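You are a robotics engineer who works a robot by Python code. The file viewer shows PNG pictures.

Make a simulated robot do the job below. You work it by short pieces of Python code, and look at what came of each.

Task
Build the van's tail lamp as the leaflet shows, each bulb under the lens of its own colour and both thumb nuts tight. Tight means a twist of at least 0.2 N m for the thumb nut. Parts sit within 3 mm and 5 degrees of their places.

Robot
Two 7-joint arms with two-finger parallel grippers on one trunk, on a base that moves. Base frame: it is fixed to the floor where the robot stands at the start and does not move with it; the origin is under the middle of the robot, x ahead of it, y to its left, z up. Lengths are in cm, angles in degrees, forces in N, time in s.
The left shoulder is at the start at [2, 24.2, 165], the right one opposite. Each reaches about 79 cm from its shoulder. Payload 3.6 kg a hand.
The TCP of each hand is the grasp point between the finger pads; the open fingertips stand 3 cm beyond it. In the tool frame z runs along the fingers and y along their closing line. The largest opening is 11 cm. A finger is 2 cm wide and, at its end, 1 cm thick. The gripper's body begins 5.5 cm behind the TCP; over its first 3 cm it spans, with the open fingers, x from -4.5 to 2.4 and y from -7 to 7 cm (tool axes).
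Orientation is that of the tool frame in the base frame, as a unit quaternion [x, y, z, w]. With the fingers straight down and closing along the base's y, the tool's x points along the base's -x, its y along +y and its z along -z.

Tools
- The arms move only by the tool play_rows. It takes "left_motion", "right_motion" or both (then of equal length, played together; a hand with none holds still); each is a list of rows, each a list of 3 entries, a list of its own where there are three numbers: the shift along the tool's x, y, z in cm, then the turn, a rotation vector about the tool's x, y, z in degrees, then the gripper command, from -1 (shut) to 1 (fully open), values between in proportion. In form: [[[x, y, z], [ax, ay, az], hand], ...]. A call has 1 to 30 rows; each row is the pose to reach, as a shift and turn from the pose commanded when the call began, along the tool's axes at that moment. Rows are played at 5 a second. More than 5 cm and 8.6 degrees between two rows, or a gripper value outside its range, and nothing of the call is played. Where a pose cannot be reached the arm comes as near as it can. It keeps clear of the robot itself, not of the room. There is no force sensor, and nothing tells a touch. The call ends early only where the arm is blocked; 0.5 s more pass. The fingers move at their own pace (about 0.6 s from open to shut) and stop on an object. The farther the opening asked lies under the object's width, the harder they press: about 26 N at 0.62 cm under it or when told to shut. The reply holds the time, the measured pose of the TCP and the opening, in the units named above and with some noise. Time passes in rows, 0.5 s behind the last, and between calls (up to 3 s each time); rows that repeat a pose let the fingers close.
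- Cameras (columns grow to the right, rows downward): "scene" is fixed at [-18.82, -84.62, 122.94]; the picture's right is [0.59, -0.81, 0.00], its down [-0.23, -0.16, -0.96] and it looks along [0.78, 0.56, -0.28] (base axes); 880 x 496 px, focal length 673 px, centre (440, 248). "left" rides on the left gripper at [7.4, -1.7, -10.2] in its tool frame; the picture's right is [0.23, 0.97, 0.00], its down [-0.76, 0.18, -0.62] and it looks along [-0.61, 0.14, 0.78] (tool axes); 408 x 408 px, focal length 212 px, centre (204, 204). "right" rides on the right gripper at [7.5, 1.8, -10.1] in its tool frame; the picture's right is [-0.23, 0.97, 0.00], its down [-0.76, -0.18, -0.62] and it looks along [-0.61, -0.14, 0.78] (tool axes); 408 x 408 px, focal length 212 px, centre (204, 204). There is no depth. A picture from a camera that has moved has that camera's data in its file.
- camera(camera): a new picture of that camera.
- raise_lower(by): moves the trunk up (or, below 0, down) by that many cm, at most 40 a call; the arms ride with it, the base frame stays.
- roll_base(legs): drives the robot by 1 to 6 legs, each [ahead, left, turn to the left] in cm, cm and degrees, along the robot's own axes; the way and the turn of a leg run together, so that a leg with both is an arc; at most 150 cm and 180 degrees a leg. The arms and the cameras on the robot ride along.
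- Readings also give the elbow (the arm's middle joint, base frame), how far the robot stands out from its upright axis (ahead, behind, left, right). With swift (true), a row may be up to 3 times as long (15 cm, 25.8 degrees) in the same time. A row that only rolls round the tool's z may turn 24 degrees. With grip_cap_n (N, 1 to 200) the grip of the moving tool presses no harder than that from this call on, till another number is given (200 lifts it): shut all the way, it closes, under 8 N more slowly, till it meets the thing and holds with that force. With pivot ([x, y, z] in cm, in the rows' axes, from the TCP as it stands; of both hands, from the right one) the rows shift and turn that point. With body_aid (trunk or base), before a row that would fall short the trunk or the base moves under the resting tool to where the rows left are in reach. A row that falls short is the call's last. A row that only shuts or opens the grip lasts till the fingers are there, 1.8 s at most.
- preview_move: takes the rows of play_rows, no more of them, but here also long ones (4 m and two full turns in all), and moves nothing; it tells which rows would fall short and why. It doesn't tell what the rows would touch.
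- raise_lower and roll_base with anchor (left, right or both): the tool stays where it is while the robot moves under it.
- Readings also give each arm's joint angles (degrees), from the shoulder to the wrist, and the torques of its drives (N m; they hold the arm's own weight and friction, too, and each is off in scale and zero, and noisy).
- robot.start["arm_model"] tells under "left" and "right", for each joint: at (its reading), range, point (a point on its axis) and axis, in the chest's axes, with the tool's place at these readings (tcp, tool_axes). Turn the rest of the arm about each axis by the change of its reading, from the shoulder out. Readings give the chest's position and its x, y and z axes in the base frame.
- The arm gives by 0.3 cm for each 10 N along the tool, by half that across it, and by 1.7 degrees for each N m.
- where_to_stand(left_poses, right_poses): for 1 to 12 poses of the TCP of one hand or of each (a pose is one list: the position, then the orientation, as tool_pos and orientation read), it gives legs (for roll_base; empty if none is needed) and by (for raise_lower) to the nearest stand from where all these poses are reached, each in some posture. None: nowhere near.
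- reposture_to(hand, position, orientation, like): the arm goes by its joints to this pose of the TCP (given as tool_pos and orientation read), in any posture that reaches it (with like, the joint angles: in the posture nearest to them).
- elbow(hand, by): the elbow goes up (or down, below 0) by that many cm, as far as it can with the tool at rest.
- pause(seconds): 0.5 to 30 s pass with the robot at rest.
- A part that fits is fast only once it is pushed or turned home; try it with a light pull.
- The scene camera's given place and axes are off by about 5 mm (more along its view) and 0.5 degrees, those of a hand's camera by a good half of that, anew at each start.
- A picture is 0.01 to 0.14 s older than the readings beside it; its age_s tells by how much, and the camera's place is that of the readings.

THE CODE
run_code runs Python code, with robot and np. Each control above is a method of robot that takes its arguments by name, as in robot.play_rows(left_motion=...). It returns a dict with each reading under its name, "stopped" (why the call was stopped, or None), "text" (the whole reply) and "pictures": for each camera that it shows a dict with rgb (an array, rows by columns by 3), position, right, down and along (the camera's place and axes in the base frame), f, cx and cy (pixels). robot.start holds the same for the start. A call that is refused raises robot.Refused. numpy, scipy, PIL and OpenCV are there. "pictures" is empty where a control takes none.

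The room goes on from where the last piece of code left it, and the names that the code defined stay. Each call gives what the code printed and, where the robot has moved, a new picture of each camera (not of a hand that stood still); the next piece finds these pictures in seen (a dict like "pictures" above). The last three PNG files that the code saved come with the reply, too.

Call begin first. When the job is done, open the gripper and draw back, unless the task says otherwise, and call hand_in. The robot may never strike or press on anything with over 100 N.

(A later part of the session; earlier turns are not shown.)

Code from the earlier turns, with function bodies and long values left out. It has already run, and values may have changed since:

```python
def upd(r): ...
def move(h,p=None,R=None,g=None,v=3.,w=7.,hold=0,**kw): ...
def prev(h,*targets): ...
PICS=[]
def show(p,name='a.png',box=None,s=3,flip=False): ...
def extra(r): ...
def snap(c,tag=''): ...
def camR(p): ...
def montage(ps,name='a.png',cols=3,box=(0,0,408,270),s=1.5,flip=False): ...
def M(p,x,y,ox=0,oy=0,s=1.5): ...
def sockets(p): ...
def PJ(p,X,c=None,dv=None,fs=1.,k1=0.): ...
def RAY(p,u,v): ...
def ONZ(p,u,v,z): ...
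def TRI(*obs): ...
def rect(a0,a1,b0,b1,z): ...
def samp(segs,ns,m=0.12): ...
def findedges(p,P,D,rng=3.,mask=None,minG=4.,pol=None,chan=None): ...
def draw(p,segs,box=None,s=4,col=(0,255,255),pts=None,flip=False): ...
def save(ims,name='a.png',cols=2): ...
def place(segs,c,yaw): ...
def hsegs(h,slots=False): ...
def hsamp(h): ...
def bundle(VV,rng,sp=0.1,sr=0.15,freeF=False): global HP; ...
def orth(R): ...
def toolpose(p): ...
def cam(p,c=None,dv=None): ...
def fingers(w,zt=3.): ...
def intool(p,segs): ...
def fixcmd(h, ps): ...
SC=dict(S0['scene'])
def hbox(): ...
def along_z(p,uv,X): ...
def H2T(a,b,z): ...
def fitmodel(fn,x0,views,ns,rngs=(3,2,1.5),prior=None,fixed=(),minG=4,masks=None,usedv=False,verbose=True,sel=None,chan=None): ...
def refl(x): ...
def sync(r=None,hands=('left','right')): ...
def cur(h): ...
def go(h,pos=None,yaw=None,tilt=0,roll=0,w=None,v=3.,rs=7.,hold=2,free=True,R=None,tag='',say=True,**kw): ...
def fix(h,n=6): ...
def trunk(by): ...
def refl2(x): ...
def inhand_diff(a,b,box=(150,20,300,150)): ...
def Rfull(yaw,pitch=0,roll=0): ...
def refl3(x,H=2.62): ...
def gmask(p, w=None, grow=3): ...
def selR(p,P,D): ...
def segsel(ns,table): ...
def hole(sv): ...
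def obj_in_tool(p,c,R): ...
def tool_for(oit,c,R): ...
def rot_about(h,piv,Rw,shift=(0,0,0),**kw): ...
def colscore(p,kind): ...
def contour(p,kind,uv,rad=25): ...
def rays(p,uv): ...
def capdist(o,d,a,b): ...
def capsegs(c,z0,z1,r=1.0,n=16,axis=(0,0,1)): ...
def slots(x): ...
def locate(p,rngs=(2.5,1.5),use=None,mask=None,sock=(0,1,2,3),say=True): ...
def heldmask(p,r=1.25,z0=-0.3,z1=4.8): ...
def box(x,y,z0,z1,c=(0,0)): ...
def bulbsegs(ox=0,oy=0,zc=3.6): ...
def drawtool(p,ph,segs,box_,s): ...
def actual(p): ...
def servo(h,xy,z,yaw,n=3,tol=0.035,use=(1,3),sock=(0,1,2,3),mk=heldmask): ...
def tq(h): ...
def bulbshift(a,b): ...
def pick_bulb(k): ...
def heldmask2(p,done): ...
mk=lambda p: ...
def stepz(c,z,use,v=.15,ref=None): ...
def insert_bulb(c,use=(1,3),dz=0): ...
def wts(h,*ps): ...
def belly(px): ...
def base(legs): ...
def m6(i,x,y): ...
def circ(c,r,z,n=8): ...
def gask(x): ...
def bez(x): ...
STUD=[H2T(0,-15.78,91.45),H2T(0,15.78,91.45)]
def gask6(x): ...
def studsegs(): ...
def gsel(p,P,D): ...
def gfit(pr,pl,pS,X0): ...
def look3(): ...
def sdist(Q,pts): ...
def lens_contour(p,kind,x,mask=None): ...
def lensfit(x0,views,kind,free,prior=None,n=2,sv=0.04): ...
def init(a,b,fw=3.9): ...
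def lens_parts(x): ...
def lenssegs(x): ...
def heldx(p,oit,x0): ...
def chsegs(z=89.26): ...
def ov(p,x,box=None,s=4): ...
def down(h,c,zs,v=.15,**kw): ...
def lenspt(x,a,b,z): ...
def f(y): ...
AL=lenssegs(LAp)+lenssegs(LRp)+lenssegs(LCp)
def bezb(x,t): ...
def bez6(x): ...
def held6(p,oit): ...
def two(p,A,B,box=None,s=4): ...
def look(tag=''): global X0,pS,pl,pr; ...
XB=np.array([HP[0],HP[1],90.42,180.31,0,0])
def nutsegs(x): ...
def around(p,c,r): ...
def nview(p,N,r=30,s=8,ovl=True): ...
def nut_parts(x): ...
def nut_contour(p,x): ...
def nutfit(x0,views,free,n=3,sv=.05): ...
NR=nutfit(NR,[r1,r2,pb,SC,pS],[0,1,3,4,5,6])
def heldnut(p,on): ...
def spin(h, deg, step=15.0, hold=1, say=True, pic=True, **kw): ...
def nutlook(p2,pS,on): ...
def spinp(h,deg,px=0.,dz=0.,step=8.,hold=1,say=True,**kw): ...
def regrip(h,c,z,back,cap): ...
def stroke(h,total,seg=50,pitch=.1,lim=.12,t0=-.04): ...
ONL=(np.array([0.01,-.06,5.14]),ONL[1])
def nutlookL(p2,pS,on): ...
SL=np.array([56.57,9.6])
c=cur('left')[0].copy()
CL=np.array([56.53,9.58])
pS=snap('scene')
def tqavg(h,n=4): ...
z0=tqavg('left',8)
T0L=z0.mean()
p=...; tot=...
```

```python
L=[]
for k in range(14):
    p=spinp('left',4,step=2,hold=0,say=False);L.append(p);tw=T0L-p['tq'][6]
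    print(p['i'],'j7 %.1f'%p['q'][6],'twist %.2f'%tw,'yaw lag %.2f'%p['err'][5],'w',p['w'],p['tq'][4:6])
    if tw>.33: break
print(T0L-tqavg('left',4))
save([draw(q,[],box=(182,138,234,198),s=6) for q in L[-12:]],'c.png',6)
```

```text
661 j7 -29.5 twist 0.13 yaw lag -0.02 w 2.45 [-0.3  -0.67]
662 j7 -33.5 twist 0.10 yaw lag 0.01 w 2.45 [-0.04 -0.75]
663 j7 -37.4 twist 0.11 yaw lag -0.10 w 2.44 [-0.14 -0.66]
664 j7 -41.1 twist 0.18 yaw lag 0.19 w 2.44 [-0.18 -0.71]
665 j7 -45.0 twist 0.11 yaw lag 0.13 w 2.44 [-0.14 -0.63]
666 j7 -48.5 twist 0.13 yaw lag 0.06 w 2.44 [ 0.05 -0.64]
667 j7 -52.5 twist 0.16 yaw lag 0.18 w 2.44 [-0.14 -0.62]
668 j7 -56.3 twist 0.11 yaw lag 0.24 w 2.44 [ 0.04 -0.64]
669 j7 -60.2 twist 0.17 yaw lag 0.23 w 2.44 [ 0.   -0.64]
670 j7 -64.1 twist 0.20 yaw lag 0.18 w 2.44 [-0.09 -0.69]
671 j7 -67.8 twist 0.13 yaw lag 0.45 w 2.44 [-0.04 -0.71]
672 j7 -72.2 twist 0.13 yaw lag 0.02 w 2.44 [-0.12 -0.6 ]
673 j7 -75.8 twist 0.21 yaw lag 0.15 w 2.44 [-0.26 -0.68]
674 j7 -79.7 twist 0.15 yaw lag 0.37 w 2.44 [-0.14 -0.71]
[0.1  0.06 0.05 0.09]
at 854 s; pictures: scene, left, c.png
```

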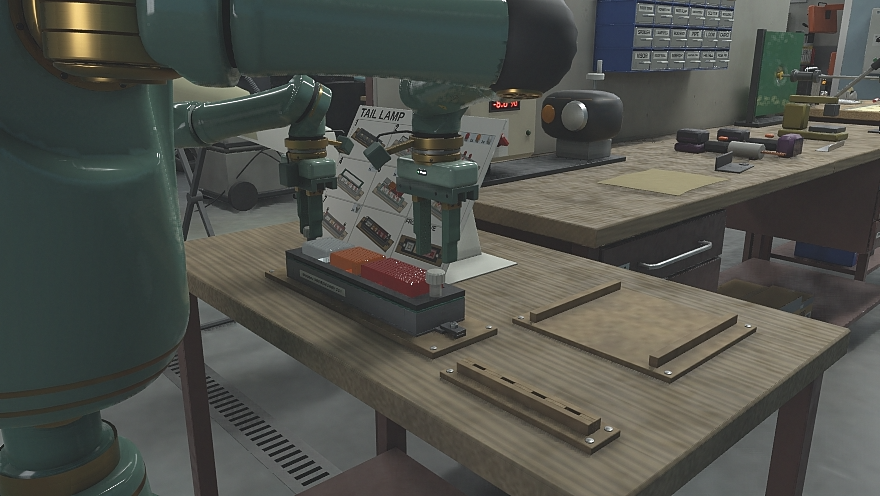

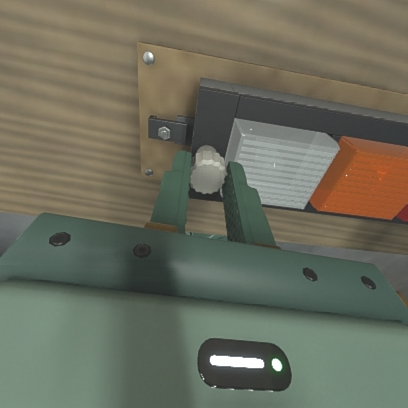

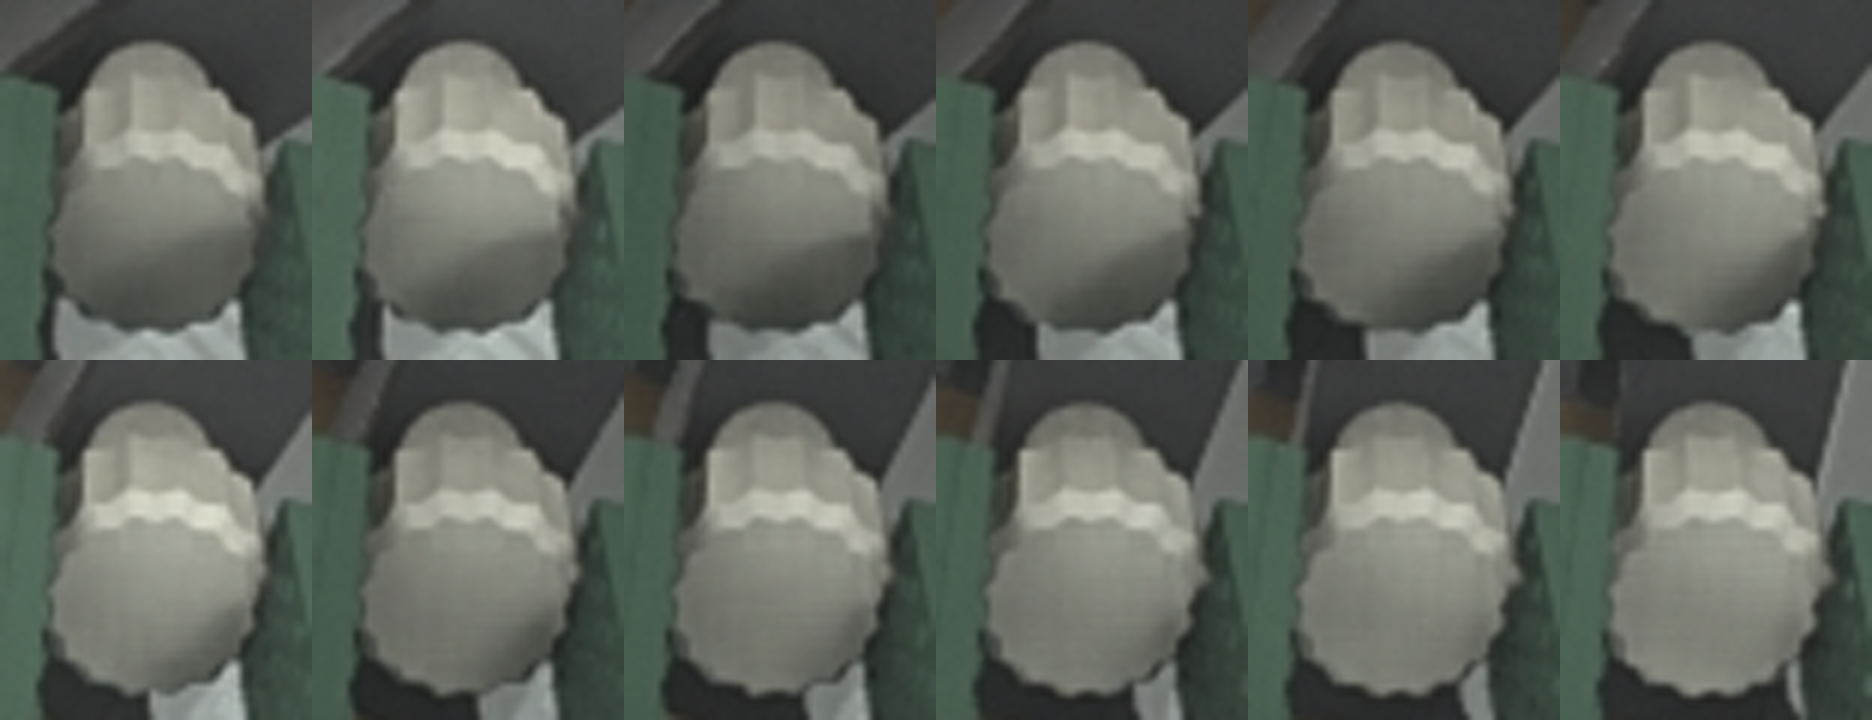

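```python
def tighten(h,n,T0,sg,d=6,lim=.33):
    L=[];tw=[]
    for k in range(n):
        p=spinp(h,d,step=3,hold=0,say=False);L.append(p);tw.append(sg*(p['tq'][6]-T0))
        print(p['i'],'j7 %.1f'%p['q'][6],'twist %.2f'%tw[-1],'yaw lag %.2f'%p['err'][5],'w',p['w'],p['err'][:3])
        if len(tw)>1 and np.mean(tw[-2:])>lim: break
    return L
L=tighten('left',13,T0L,-1)
save([draw(q,[],box=(182,138,234,198),s=6) for q in L[-12:]],'c.png',6)
```

```text
675 j7 -85.7 twist 0.14 yaw lag 0.14 w 2.44 [-0.02  0.01  0.03]
676 j7 -91.4 twist 0.20 yaw lag 0.28 w 2.41 [-0.01 -0.12  0.  ]
677 j7 -96.5 twist 0.20 yaw lag 0.54 w 2.41 [-0.03 -0.04 -0.  ]
678 j7 -102.3 twist 0.20 yaw lag 0.32 w 2.4 [-0.11 -0.04  0.01]
679 j7 -108.7 twist 0.06 yaw lag 0.01 w 2.4 [-0.01 -0.    0.04]
680 j7 -113.9 twist 0.21 yaw lag 0.44 w 2.4 [-0.05  0.01 -0.  ]
681 j7 -120.1 twist 0.20 yaw lag 0.25 w 2.4 [-0.05 -0.07  0.05]
682 j7 -126.1 twist 0.24 yaw lag 0.11 w 2.4 [-0.07 -0.03 -0.03]
683 j7 -131.3 twist 0.23 yaw lag 0.36 w 2.4 [-0.07  0.02  0.06]
684 j7 -136.9 twist 0.28 yaw lag 0.50 w 2.4 [-0.08  0.01  0.03]
685 j7 -142.7 twist 0.32 yaw lag 0.50 w 2.38 [ 0.    0.02 -0.06]
686 j7 -148.6 twist 0.26 yaw lag 0.32 w 2.38 [-0.01  0.02 -0.01]
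687 j7 -154.1 twist 0.28 yaw lag 0.65 w 2.38 [ 0.02  0.07 -0.09]
at 863 s; pictures: scene, left, c.png
```

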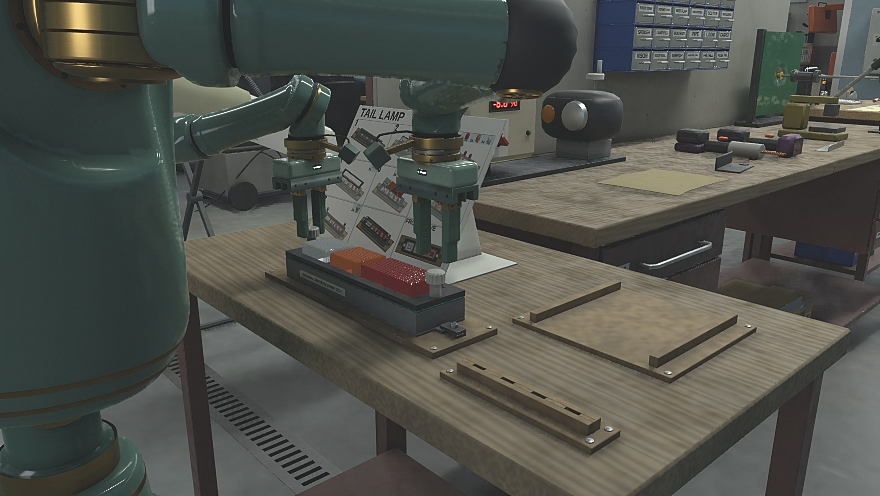

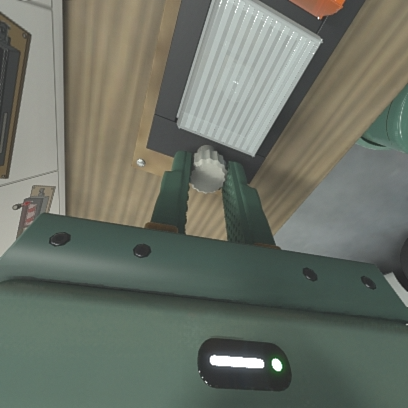

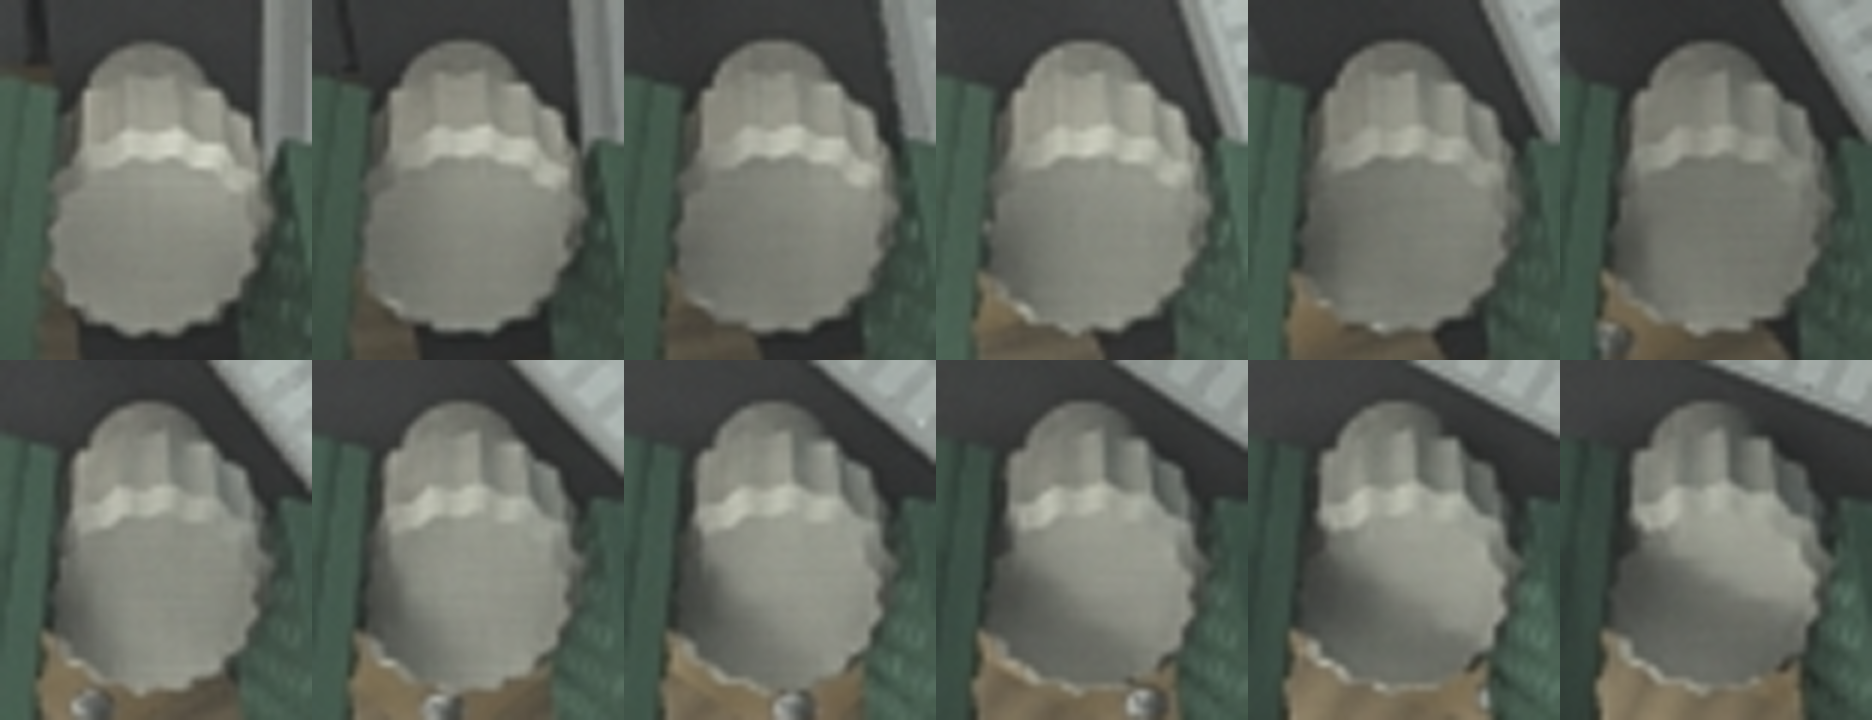

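```python
go('left',w=3.9,hold=2,free=False,say=False)
spin('left',-140,step=20)
B=[spinp('left',6,step=3,hold=0,say=False) for k in range(8)]
bl=np.array([q['tq'][6] for q in B]);print('empty',bl,bl.mean(),[round(q['err'][5],2) for q in B]);T0L=bl.mean()
spin('left',-60,step=20)
go('left',(CL[0],CL[1],95.62),w=3.1,hold=1,free=False,say=False)
p=go('left',w=0,hold=4,free=False,grip_cap_n=200)
L=[p]+tighten('left',9,T0L,-1,lim=.33)
save([draw(q,[],box=(182,138,234,198),s=6) for q in L[-12:]],'c.png',6)
```

```text
689 j7 -19.7 [56.55  9.56 95.63] err [ 0.02 -0.02 -0.    0.01 -0.12  0.15] w 3.88 tq [12.99  0.13  6.45  1.97  0.06 -0.26 -0.03]
empty [-0.1  -0.03 -0.07 -0.01 -0.04 -0.03 -0.03  0.05] -0.0325 [np.float64(0.05), np.float64(-0.18), np.float64(0.01), np.float64(-0.04), np.float64(-0.23), np.float64(-0.04), np.float64(-0.22), np.float64(0.02)]
698 j7 -8.0 [56.45  9.6  95.74] err [-0.08  0.02  0.1  -0.11  0.    0.06] w 3.88 tq [12.78  0.19  7.15  2.33  0.06 -0.22 -0.08]
left 700 at [56.57  9.65 95.77] err [ 0.04  0.07  0.15 -0.03 -0.08  0.07] w 2.42 q [64.0, 36.8, -69.2, 104.2, 106.5, -118.8, -8.2]
701 j7 -13.5 twist 0.27 yaw lag 0.72 w 2.42 [0.05 0.07 0.15]
702 j7 -19.0 twist 0.31 yaw lag 0.86 w 2.41 [0.09 0.04 0.13]
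703 j7 -25.0 twist 0.30 yaw lag 0.67 w 2.41 [0.1  0.05 0.13]
704 j7 -30.8 twist 0.26 yaw lag 0.73 w 2.41 [0.06 0.05 0.12]
705 j7 -36.8 twist 0.30 yaw lag 0.67 w 2.41 [ 0.11 -0.01  0.16]
706 j7 -42.5 twist 0.36 yaw lag 0.87 w 2.41 [0.09 0.03 0.11]
707 j7 -48.7 twist 0.32 yaw lag 0.46 w 2.41 [0.06 0.04 0.13]
at 880 s; pictures: scene, left, c.png
```

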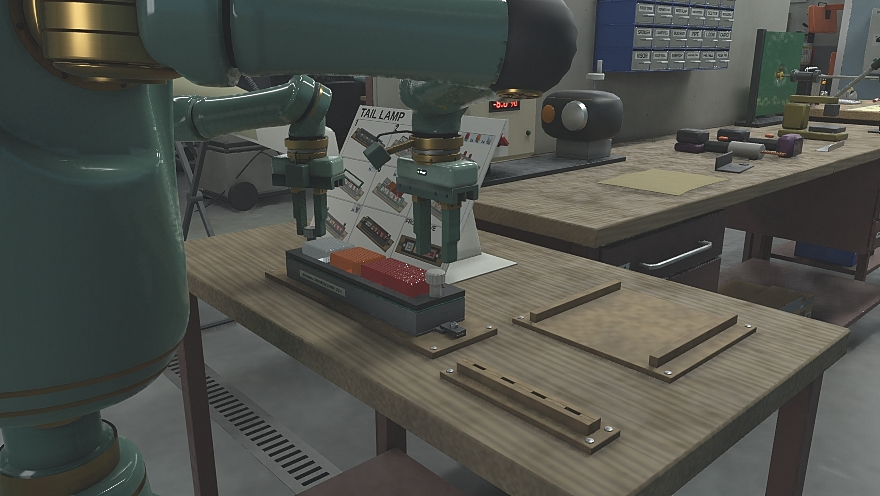

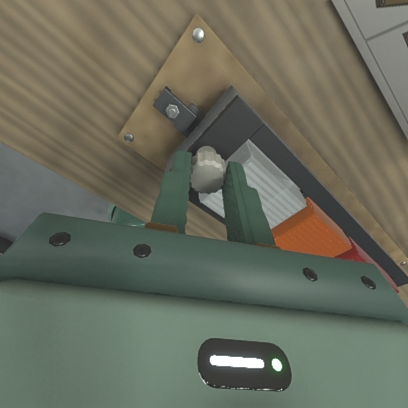

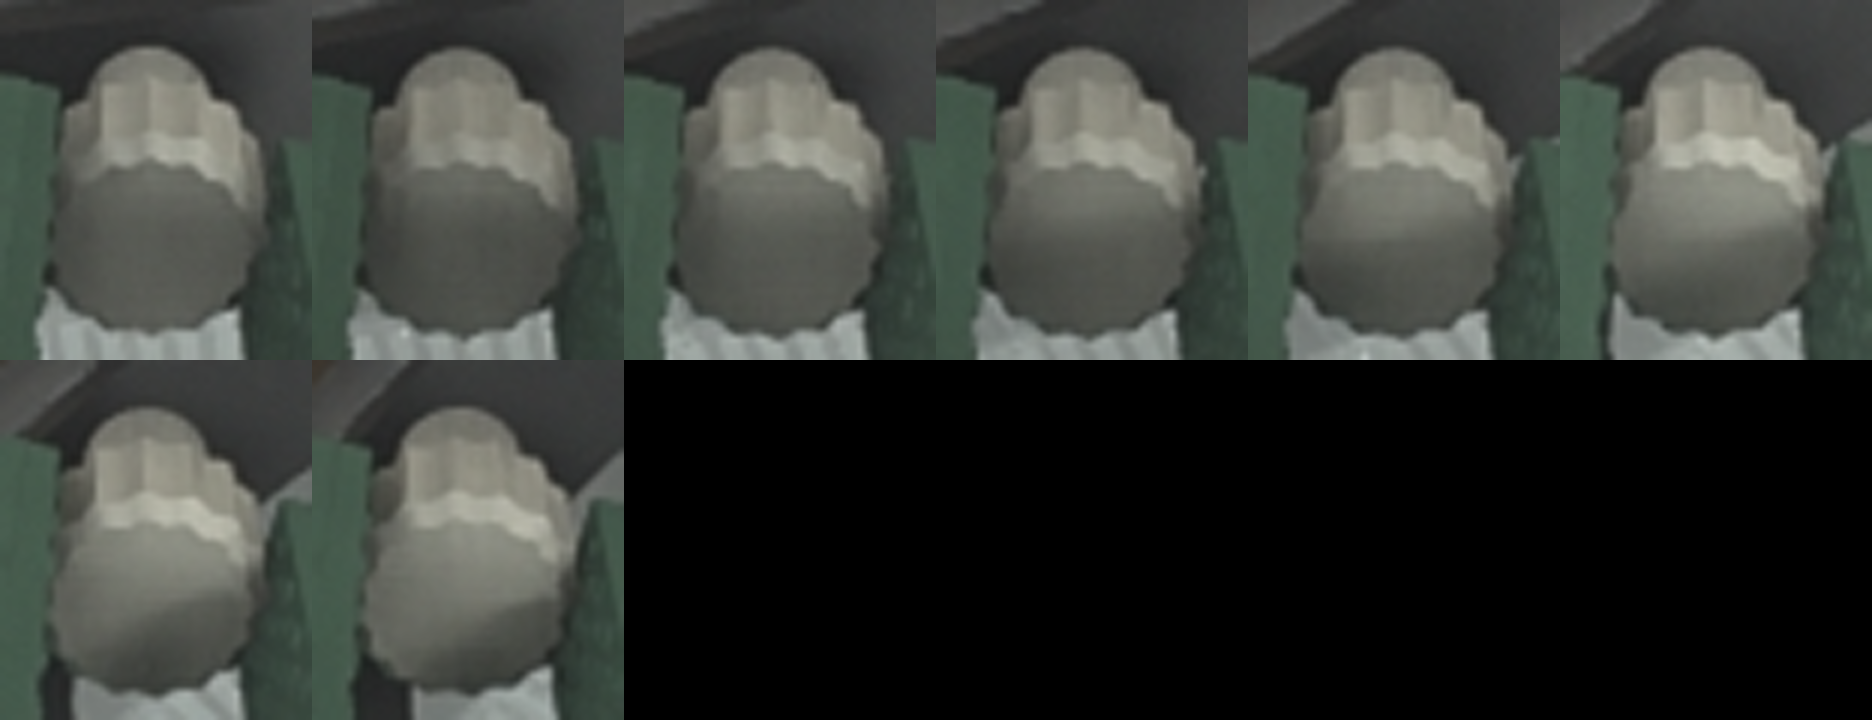

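```python
go('left',w=4.2,hold=2,free=False,say=False)
go('left',(CL[0],CL[1],100),v=1)
spin('right',-160,step=20);spin('right',-80,step=20)
B=[spinp('right',6,step=3,hold=0,say=False) for k in range(6)]
bl=np.array([q['tq'][6] for q in B]);print('empty',bl,bl.mean(),np.array([q['err'][5] for q in B]));T0R=bl.mean()
CR=np.array([56.62,-21.93])
p=go('right',(CR[0],CR[1],96.5),v=.8);p=go('right',(CR[0],CR[1],95.65),v=.3)
go('right',w=3.1,hold=1,free=False,say=False)
p=go('right',w=0,hold=4,free=False,grip_cap_n=200)
L=[p]+tighten('right',28,T0R,1,d=8,lim=.33)
save([draw(q,[],box=(180,138,232,198),s=6) for q in L[-18:]],'c.png',6)
```

```text
left 709 at [ 56.51   9.62 100.11] err [-0.02  0.04  0.11 -0.13  0.02 -0.04] w 4.22 q [67.1, 36.9, -65.7, 106.8, 115.7, -127.6, -43.7]
710 j7 -56.4 [ 56.66 -22.03  98.97] err [ 0.03 -0.1  -0.03  0.03  0.04  0.37] w 4.19 tq [15.11  0.06  9.14  1.96 -0.09  0.   -0.03]
711 j7 -132.4 [ 56.69 -21.99  99.02] err [ 0.06 -0.06  0.02 -0.25  0.09  0.21] w 4.19 tq [14.05  1.37  9.2   2.24 -0.05  0.   -0.01]
empty [ 0.   -0.05 -0.06 -0.09 -0.07 -0.05] -0.05333333333333334 [ 0.1   0.21  0.14 -0.16  0.37  0.19]
right 718 at [ 56.56 -21.97  96.54] err [-0.06 -0.04  0.04  0.    0.19  0.19] w 4.19 q [68.7, 35.1, -74.2, 103.5, 108.1, -116.5, -100.8]
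right 719 at [ 56.57 -22.08  95.66] err [-0.05 -0.15  0.01 -0.05  0.15  0.2 ] w 4.19 q [67.5, 34.9, -74.1, 102.8, 106.4, -115.6, -101.8]
right 721 at [ 56.52 -21.99  95.66] err [-0.1  -0.06  0.01  0.01  0.34  0.21] w 2.49 q [67.5, 34.9, -74.1, 102.7, 106.6, -115.6, -101.9]
722 j7 -94.4 twist 0.13 yaw lag 0.55 w 2.49 [-0.12 -0.06 -0.07]
723 j7 -86.7 twist 0.13 yaw lag 0.68 w 2.49 [-0.07 -0.   -0.06]
724 j7 -78.9 twist 0.14 yaw lag 0.60 w 2.49 [-0.15  0.04 -0.09]
725 j7 -70.6 twist 0.16 yaw lag 0.62 w 2.49 [-0.15  0.04 -0.08]
726 j7 -63.1 twist 0.20 yaw lag 0.73 w 2.49 [-0.06 -0.   -0.11]
727 j7 -55.1 twist 0.17 yaw lag 0.69 w 2.49 [-0.12  0.06 -0.08]
728 j7 -47.6 twist 0.20 yaw lag 0.61 w 2.49 [-0.08  0.05 -0.16]
729 j7 -39.9 twist 0.24 yaw lag 0.69 w 2.47 [ 0.02  0.01 -0.04]
730 j7 -31.7 twist 0.17 yaw lag 0.73 w 2.42 [ 0.05 -0.06 -0.06]
731 j7 -24.0 twist 0.20 yaw lag 0.79 w 2.41 [ 0.12 -0.04 -0.  ]
732 j7 -16.4 twist 0.24 yaw lag 0.86 w 2.41 [ 0.06 -0.07 -0.  ]
733 j7 -8.4 twist 0.16 yaw lag 0.71 w 2.41 [ 0.08  0.01 -0.02]
734 j7 -0.8 twist 0.27 yaw lag 0.88 w 2.41 [ 0.03 -0.03 -0.02]
735 j7 7.6 twist 0.11 yaw lag 0.26 w 2.41 [ 0.04 -0.11 -0.07]
736 j7 14.7 twist 0.26 yaw lag 0.92 w 2.41 [ 0.03 -0.03 -0.01]
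737 j7 22.5 twist 0.30 yaw lag 1.00 w 2.42 [ 0.09 -0.06 -0.02]
738 j7 30.4 twist 0.32 yaw lag 0.94 w 2.42 [ 0.05  0.   -0.05]
739 j7 38.0 twist 0.30 yaw lag 1.06 w 2.42 [ 0.09 -0.01 -0.07]
740 j7 46.0 twist 0.23 yaw lag 0.83 w 2.48 [ 0.09  0.   -0.09]
741 j7 54.1 twist 0.16 yaw lag 0.76 w 2.47 [ 0.15  0.06 -0.  ]
742 j7 62.1 twist 0.11 yaw lag 0.41 w 2.4 [ 0.09  0.   -0.01]
743 j7 69.3 twist 0.30 yaw lag 0.90 w 2.41 [0.12 0.05 0.04]
744 j7 77.2 twist 0.21 yaw lag 0.84 w 2.45 [ 0.13 -0.01 -0.03]
745 j7 85.0 twist 0.20 yaw lag 0.77 w 2.45 [ 0.08 -0.05 -0.04]
746 j7 93.7 twist 0.07 yaw lag 0.33 w 2.42 [ 0.12 -0.   -0.04]
747 j7 100.6 twist 0.30 yaw lag 1.09 w 2.42 [ 0.1  -0.   -0.03]
748 j7 108.7 twist 0.23 yaw lag 0.88 w 2.44 [ 0.04 -0.03  0.  ]
749 j7 116.9 twist 0.21 yaw lag 0.34 w 2.44 [ 0.16 -0.06 -0.01]
at 919 s; pictures: scene, right, left, c.png
```

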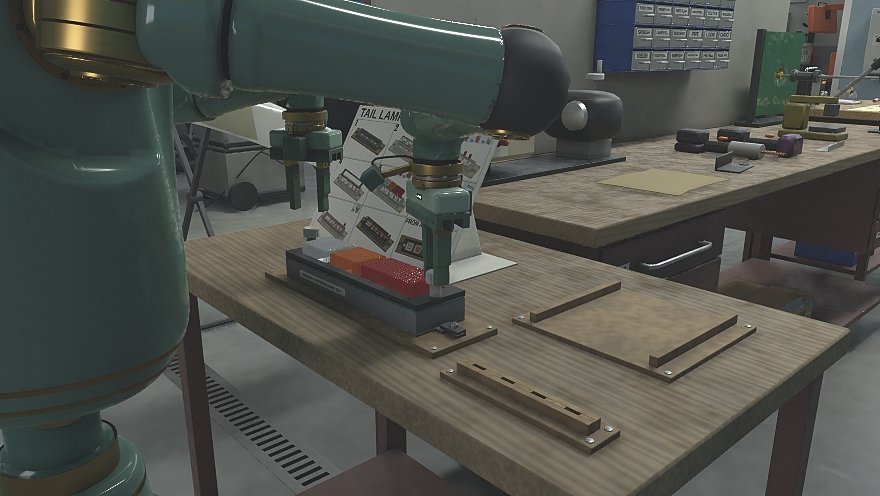

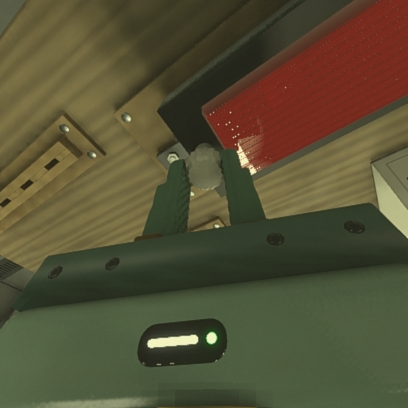

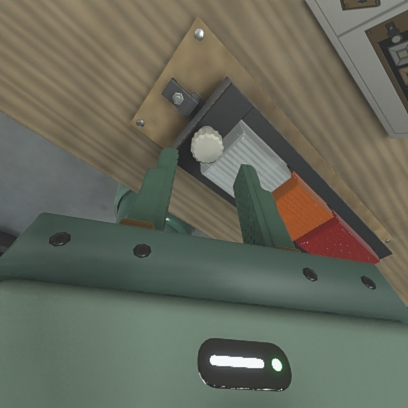

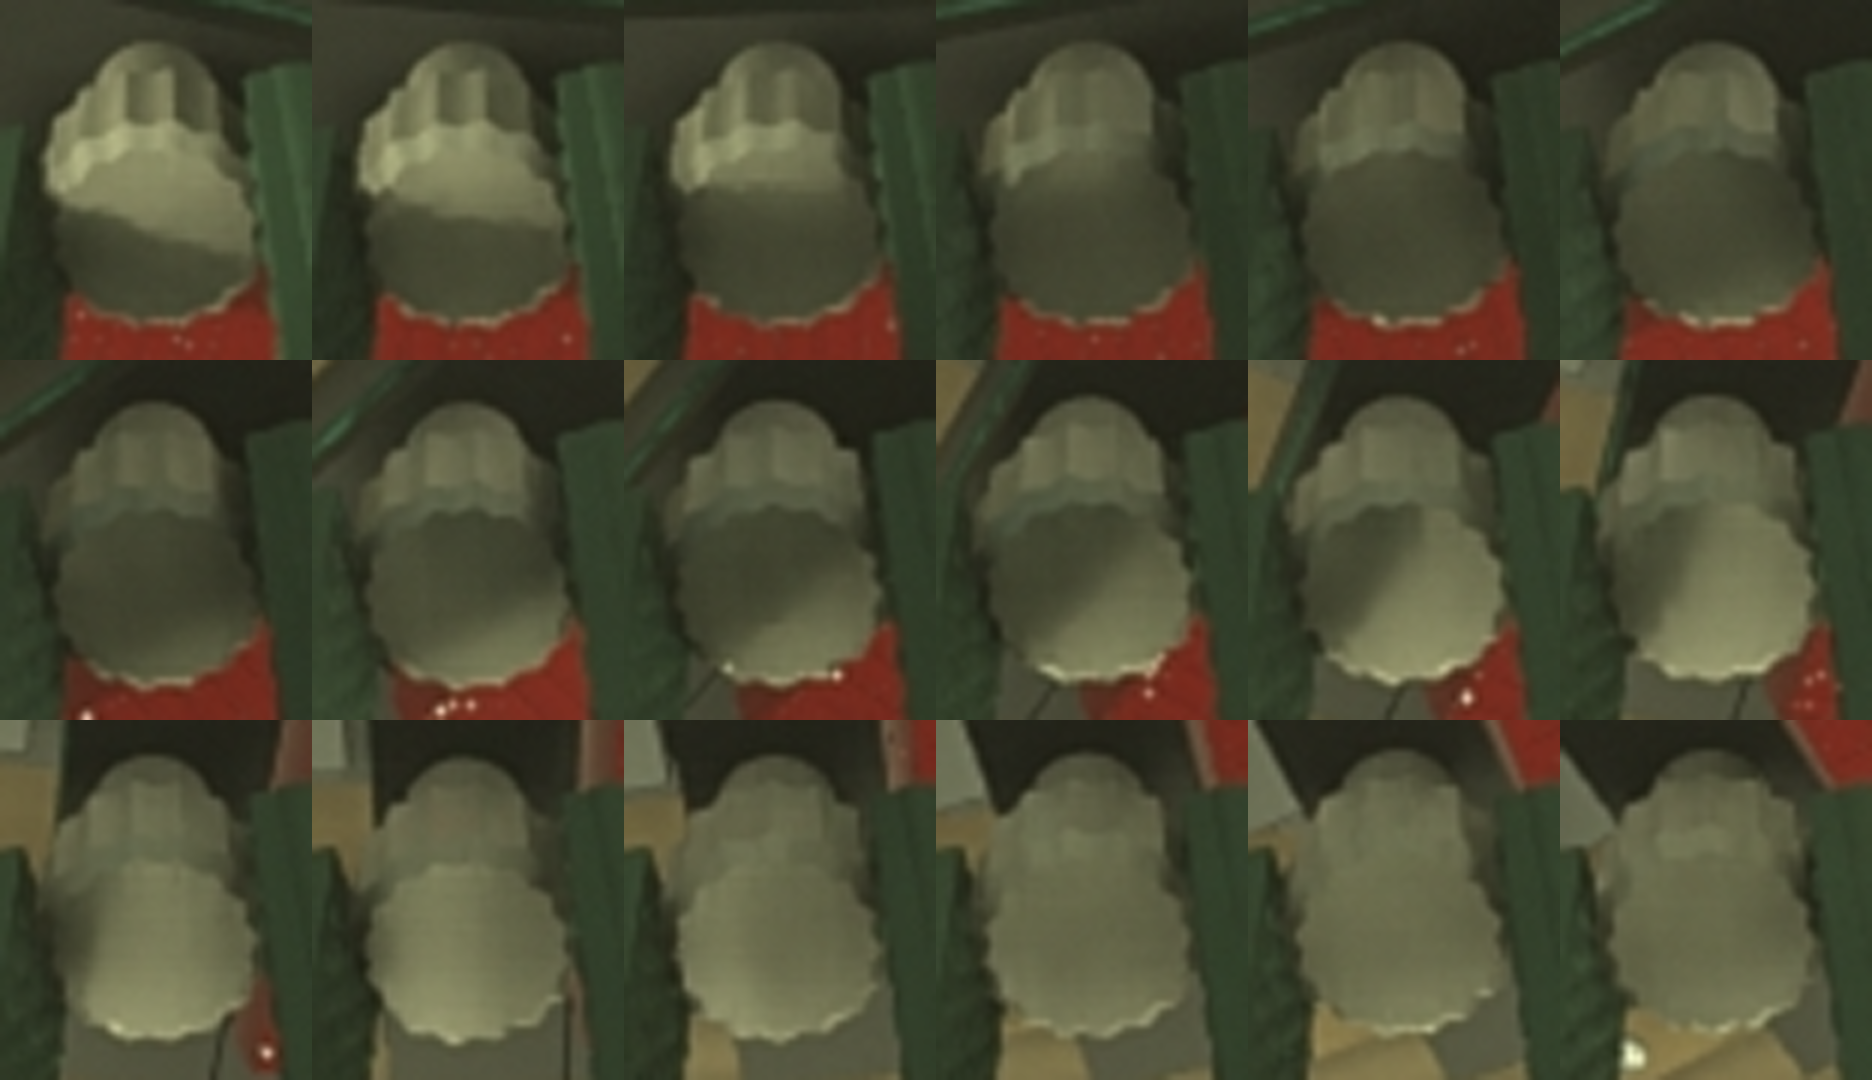

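```python
go('right',w=4.2,hold=2,free=False,say=False)
go('right',(CR[0],CR[1],100),v=1)
go('left',(CL[0],CL[1],96.5),v=.8,say=False);go('left',(CL[0],CL[1],95.62),v=.3,say=False)
go('left',w=3.1,hold=1,free=False,say=False)
p=go('left',w=0,hold=4,free=False,grip_cap_n=200)
L=[p]+tighten('left',3,T0L,-1,d=3,lim=.5)
go('left',w=4.2,hold=2,free=False,say=False)
go('left',(CL[0],CL[1],100),v=1)
save([draw(q,[],box=(182,138,234,198),s=6) for q in L],'c.png',4)
```

```text
right 751 at [ 56.6  -21.9   99.96] err [-0.02  0.03 -0.04 -0.04  0.31 -0.1 ] w 4.16 q [89.5, 36.9, -94.6, 105.1, 114.6, -100.5, 119.9]
left 755 at [56.49  9.59 95.65] err [-0.04  0.01  0.03 -0.3   0.12 -0.24] w 2.44 q [60.7, 35.7, -64.6, 104.2, 106.9, -123.3, -49.2]
756 j7 -51.3 twist 0.40 yaw lag 0.65 w 2.43 [ 0.07 -0.09  0.08]
757 j7 -54.1 twist 0.35 yaw lag 0.83 w 2.43 [ 0.07 -0.04  0.06]
758 j7 -56.8 twist 0.37 yaw lag 0.69 w 2.44 [ 0.05 -0.06  0.09]
left 760 at [ 56.52   9.6  100.07] err [-0.01  0.02  0.07 -0.06  0.31  0.08] w 4.21 q [66.6, 36.6, -65.0, 106.6, 116.1, -128.4, -52.1]
at 931 s; pictures: scene, right, left, c.png
```

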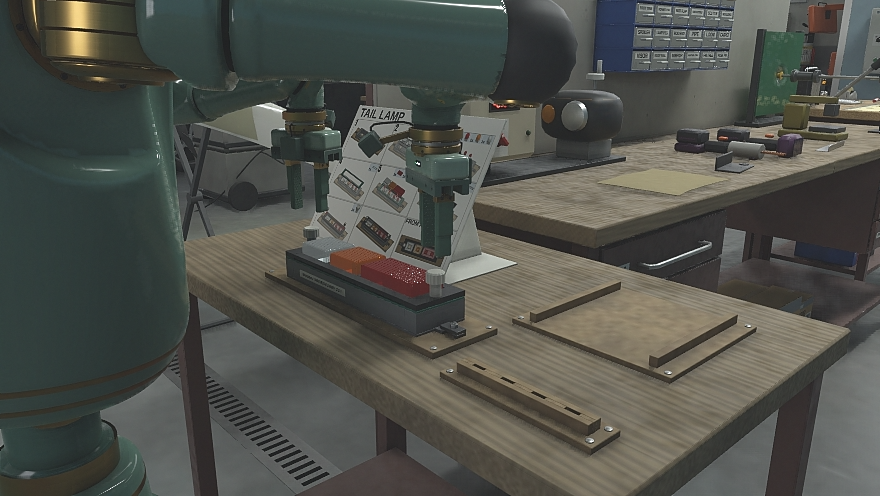

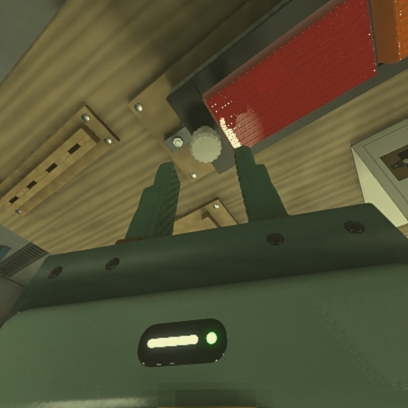

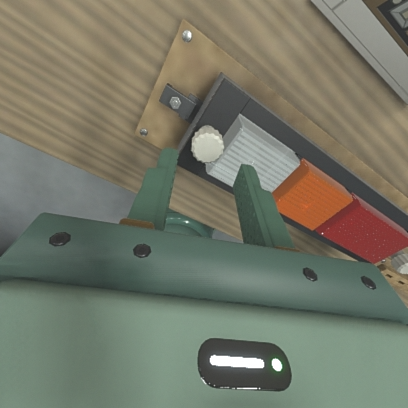

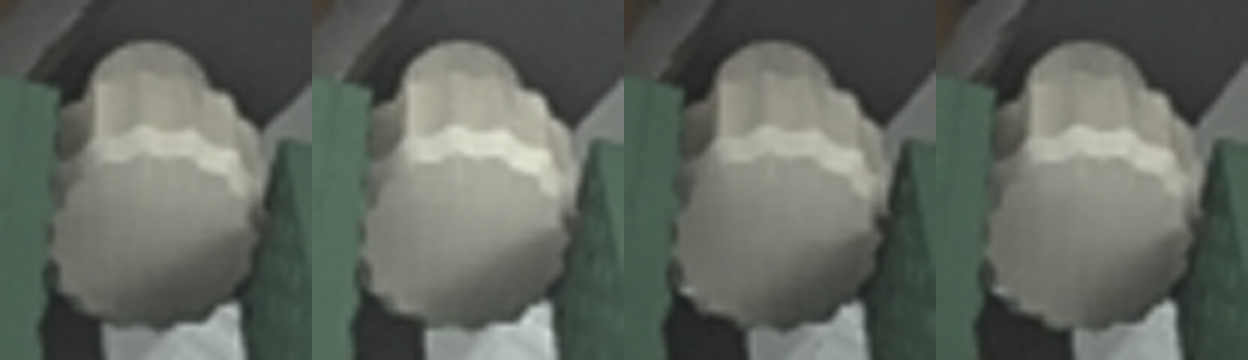

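```python
go('right',(52,-36,106),0,0,w=11,rs=8)
go('left',(54,8,106),-90,0,w=11,rs=8)
pv=go('left',(56,-3.5,110),0,0,rs=8)
go('left',(50,22,108),0,0)
pS=snap('scene')
XB[2]=90.45
NRs=np.r_[STUD[0][:2],90.45,NR[3:7]];NLs=np.r_[STUD[1][:2],90.45,NR[3:7]]
save([draw(pv,[],box=(0,0,408,230),s=4),draw(pv,bez6(XB)+nutsegs(NRs)+nutsegs(NLs),box=(0,0,408,230),s=4)],'a.png',1)
save([draw(pS,[],box=(265,205,505,360),s=6),draw(pS,bez6(XB)+nutsegs(NRs)+nutsegs(NLs)+AL,box=(265,205,505,360),s=6)],'b.png',1)
d=np.abs(pS['rgb'].astype(int)-SC['rgb'].astype(int)).max(2)
save([pS['rgb'],SC['rgb'],np.repeat(np.clip(d*4,0,255).astype(np.uint8)[...,None],3,2)],'c.png',2)
```

```text
right 761 at [ 52.02 -35.87 106.  ] err [ 0.02  0.13  0.   -0.06  0.13  0.17] w 11.0 q [94.4, 64.4, -89.9, 119.8, 124.4, -109.0, 90.4]
left 762 at [ 54.01   7.97 106.05] err [ 0.01 -0.03  0.05  0.06  0.06 -0.01] w 11.02 q [86.9, 39.3, -80.4, 113.5, 125.9, -118.9, 23.6]
left 763 at [ 55.94  -3.41 110.17] err [-0.06  0.09  0.17  0.09  0.35 -0.04] w 11.02 q [105.6, 18.1, -96.7, 96.9, 132.0, -103.3, 110.1]
left 764 at [ 49.94  22.24 108.07] err [-0.06  0.24  0.07  0.05  0.27 -0.12] w 11.02 q [104.4, 67.0, -97.6, 124.2, 128.2, -107.9, 91.2]
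at 941 s; pictures: scene, right, left, a.png, b.png, c.png
```

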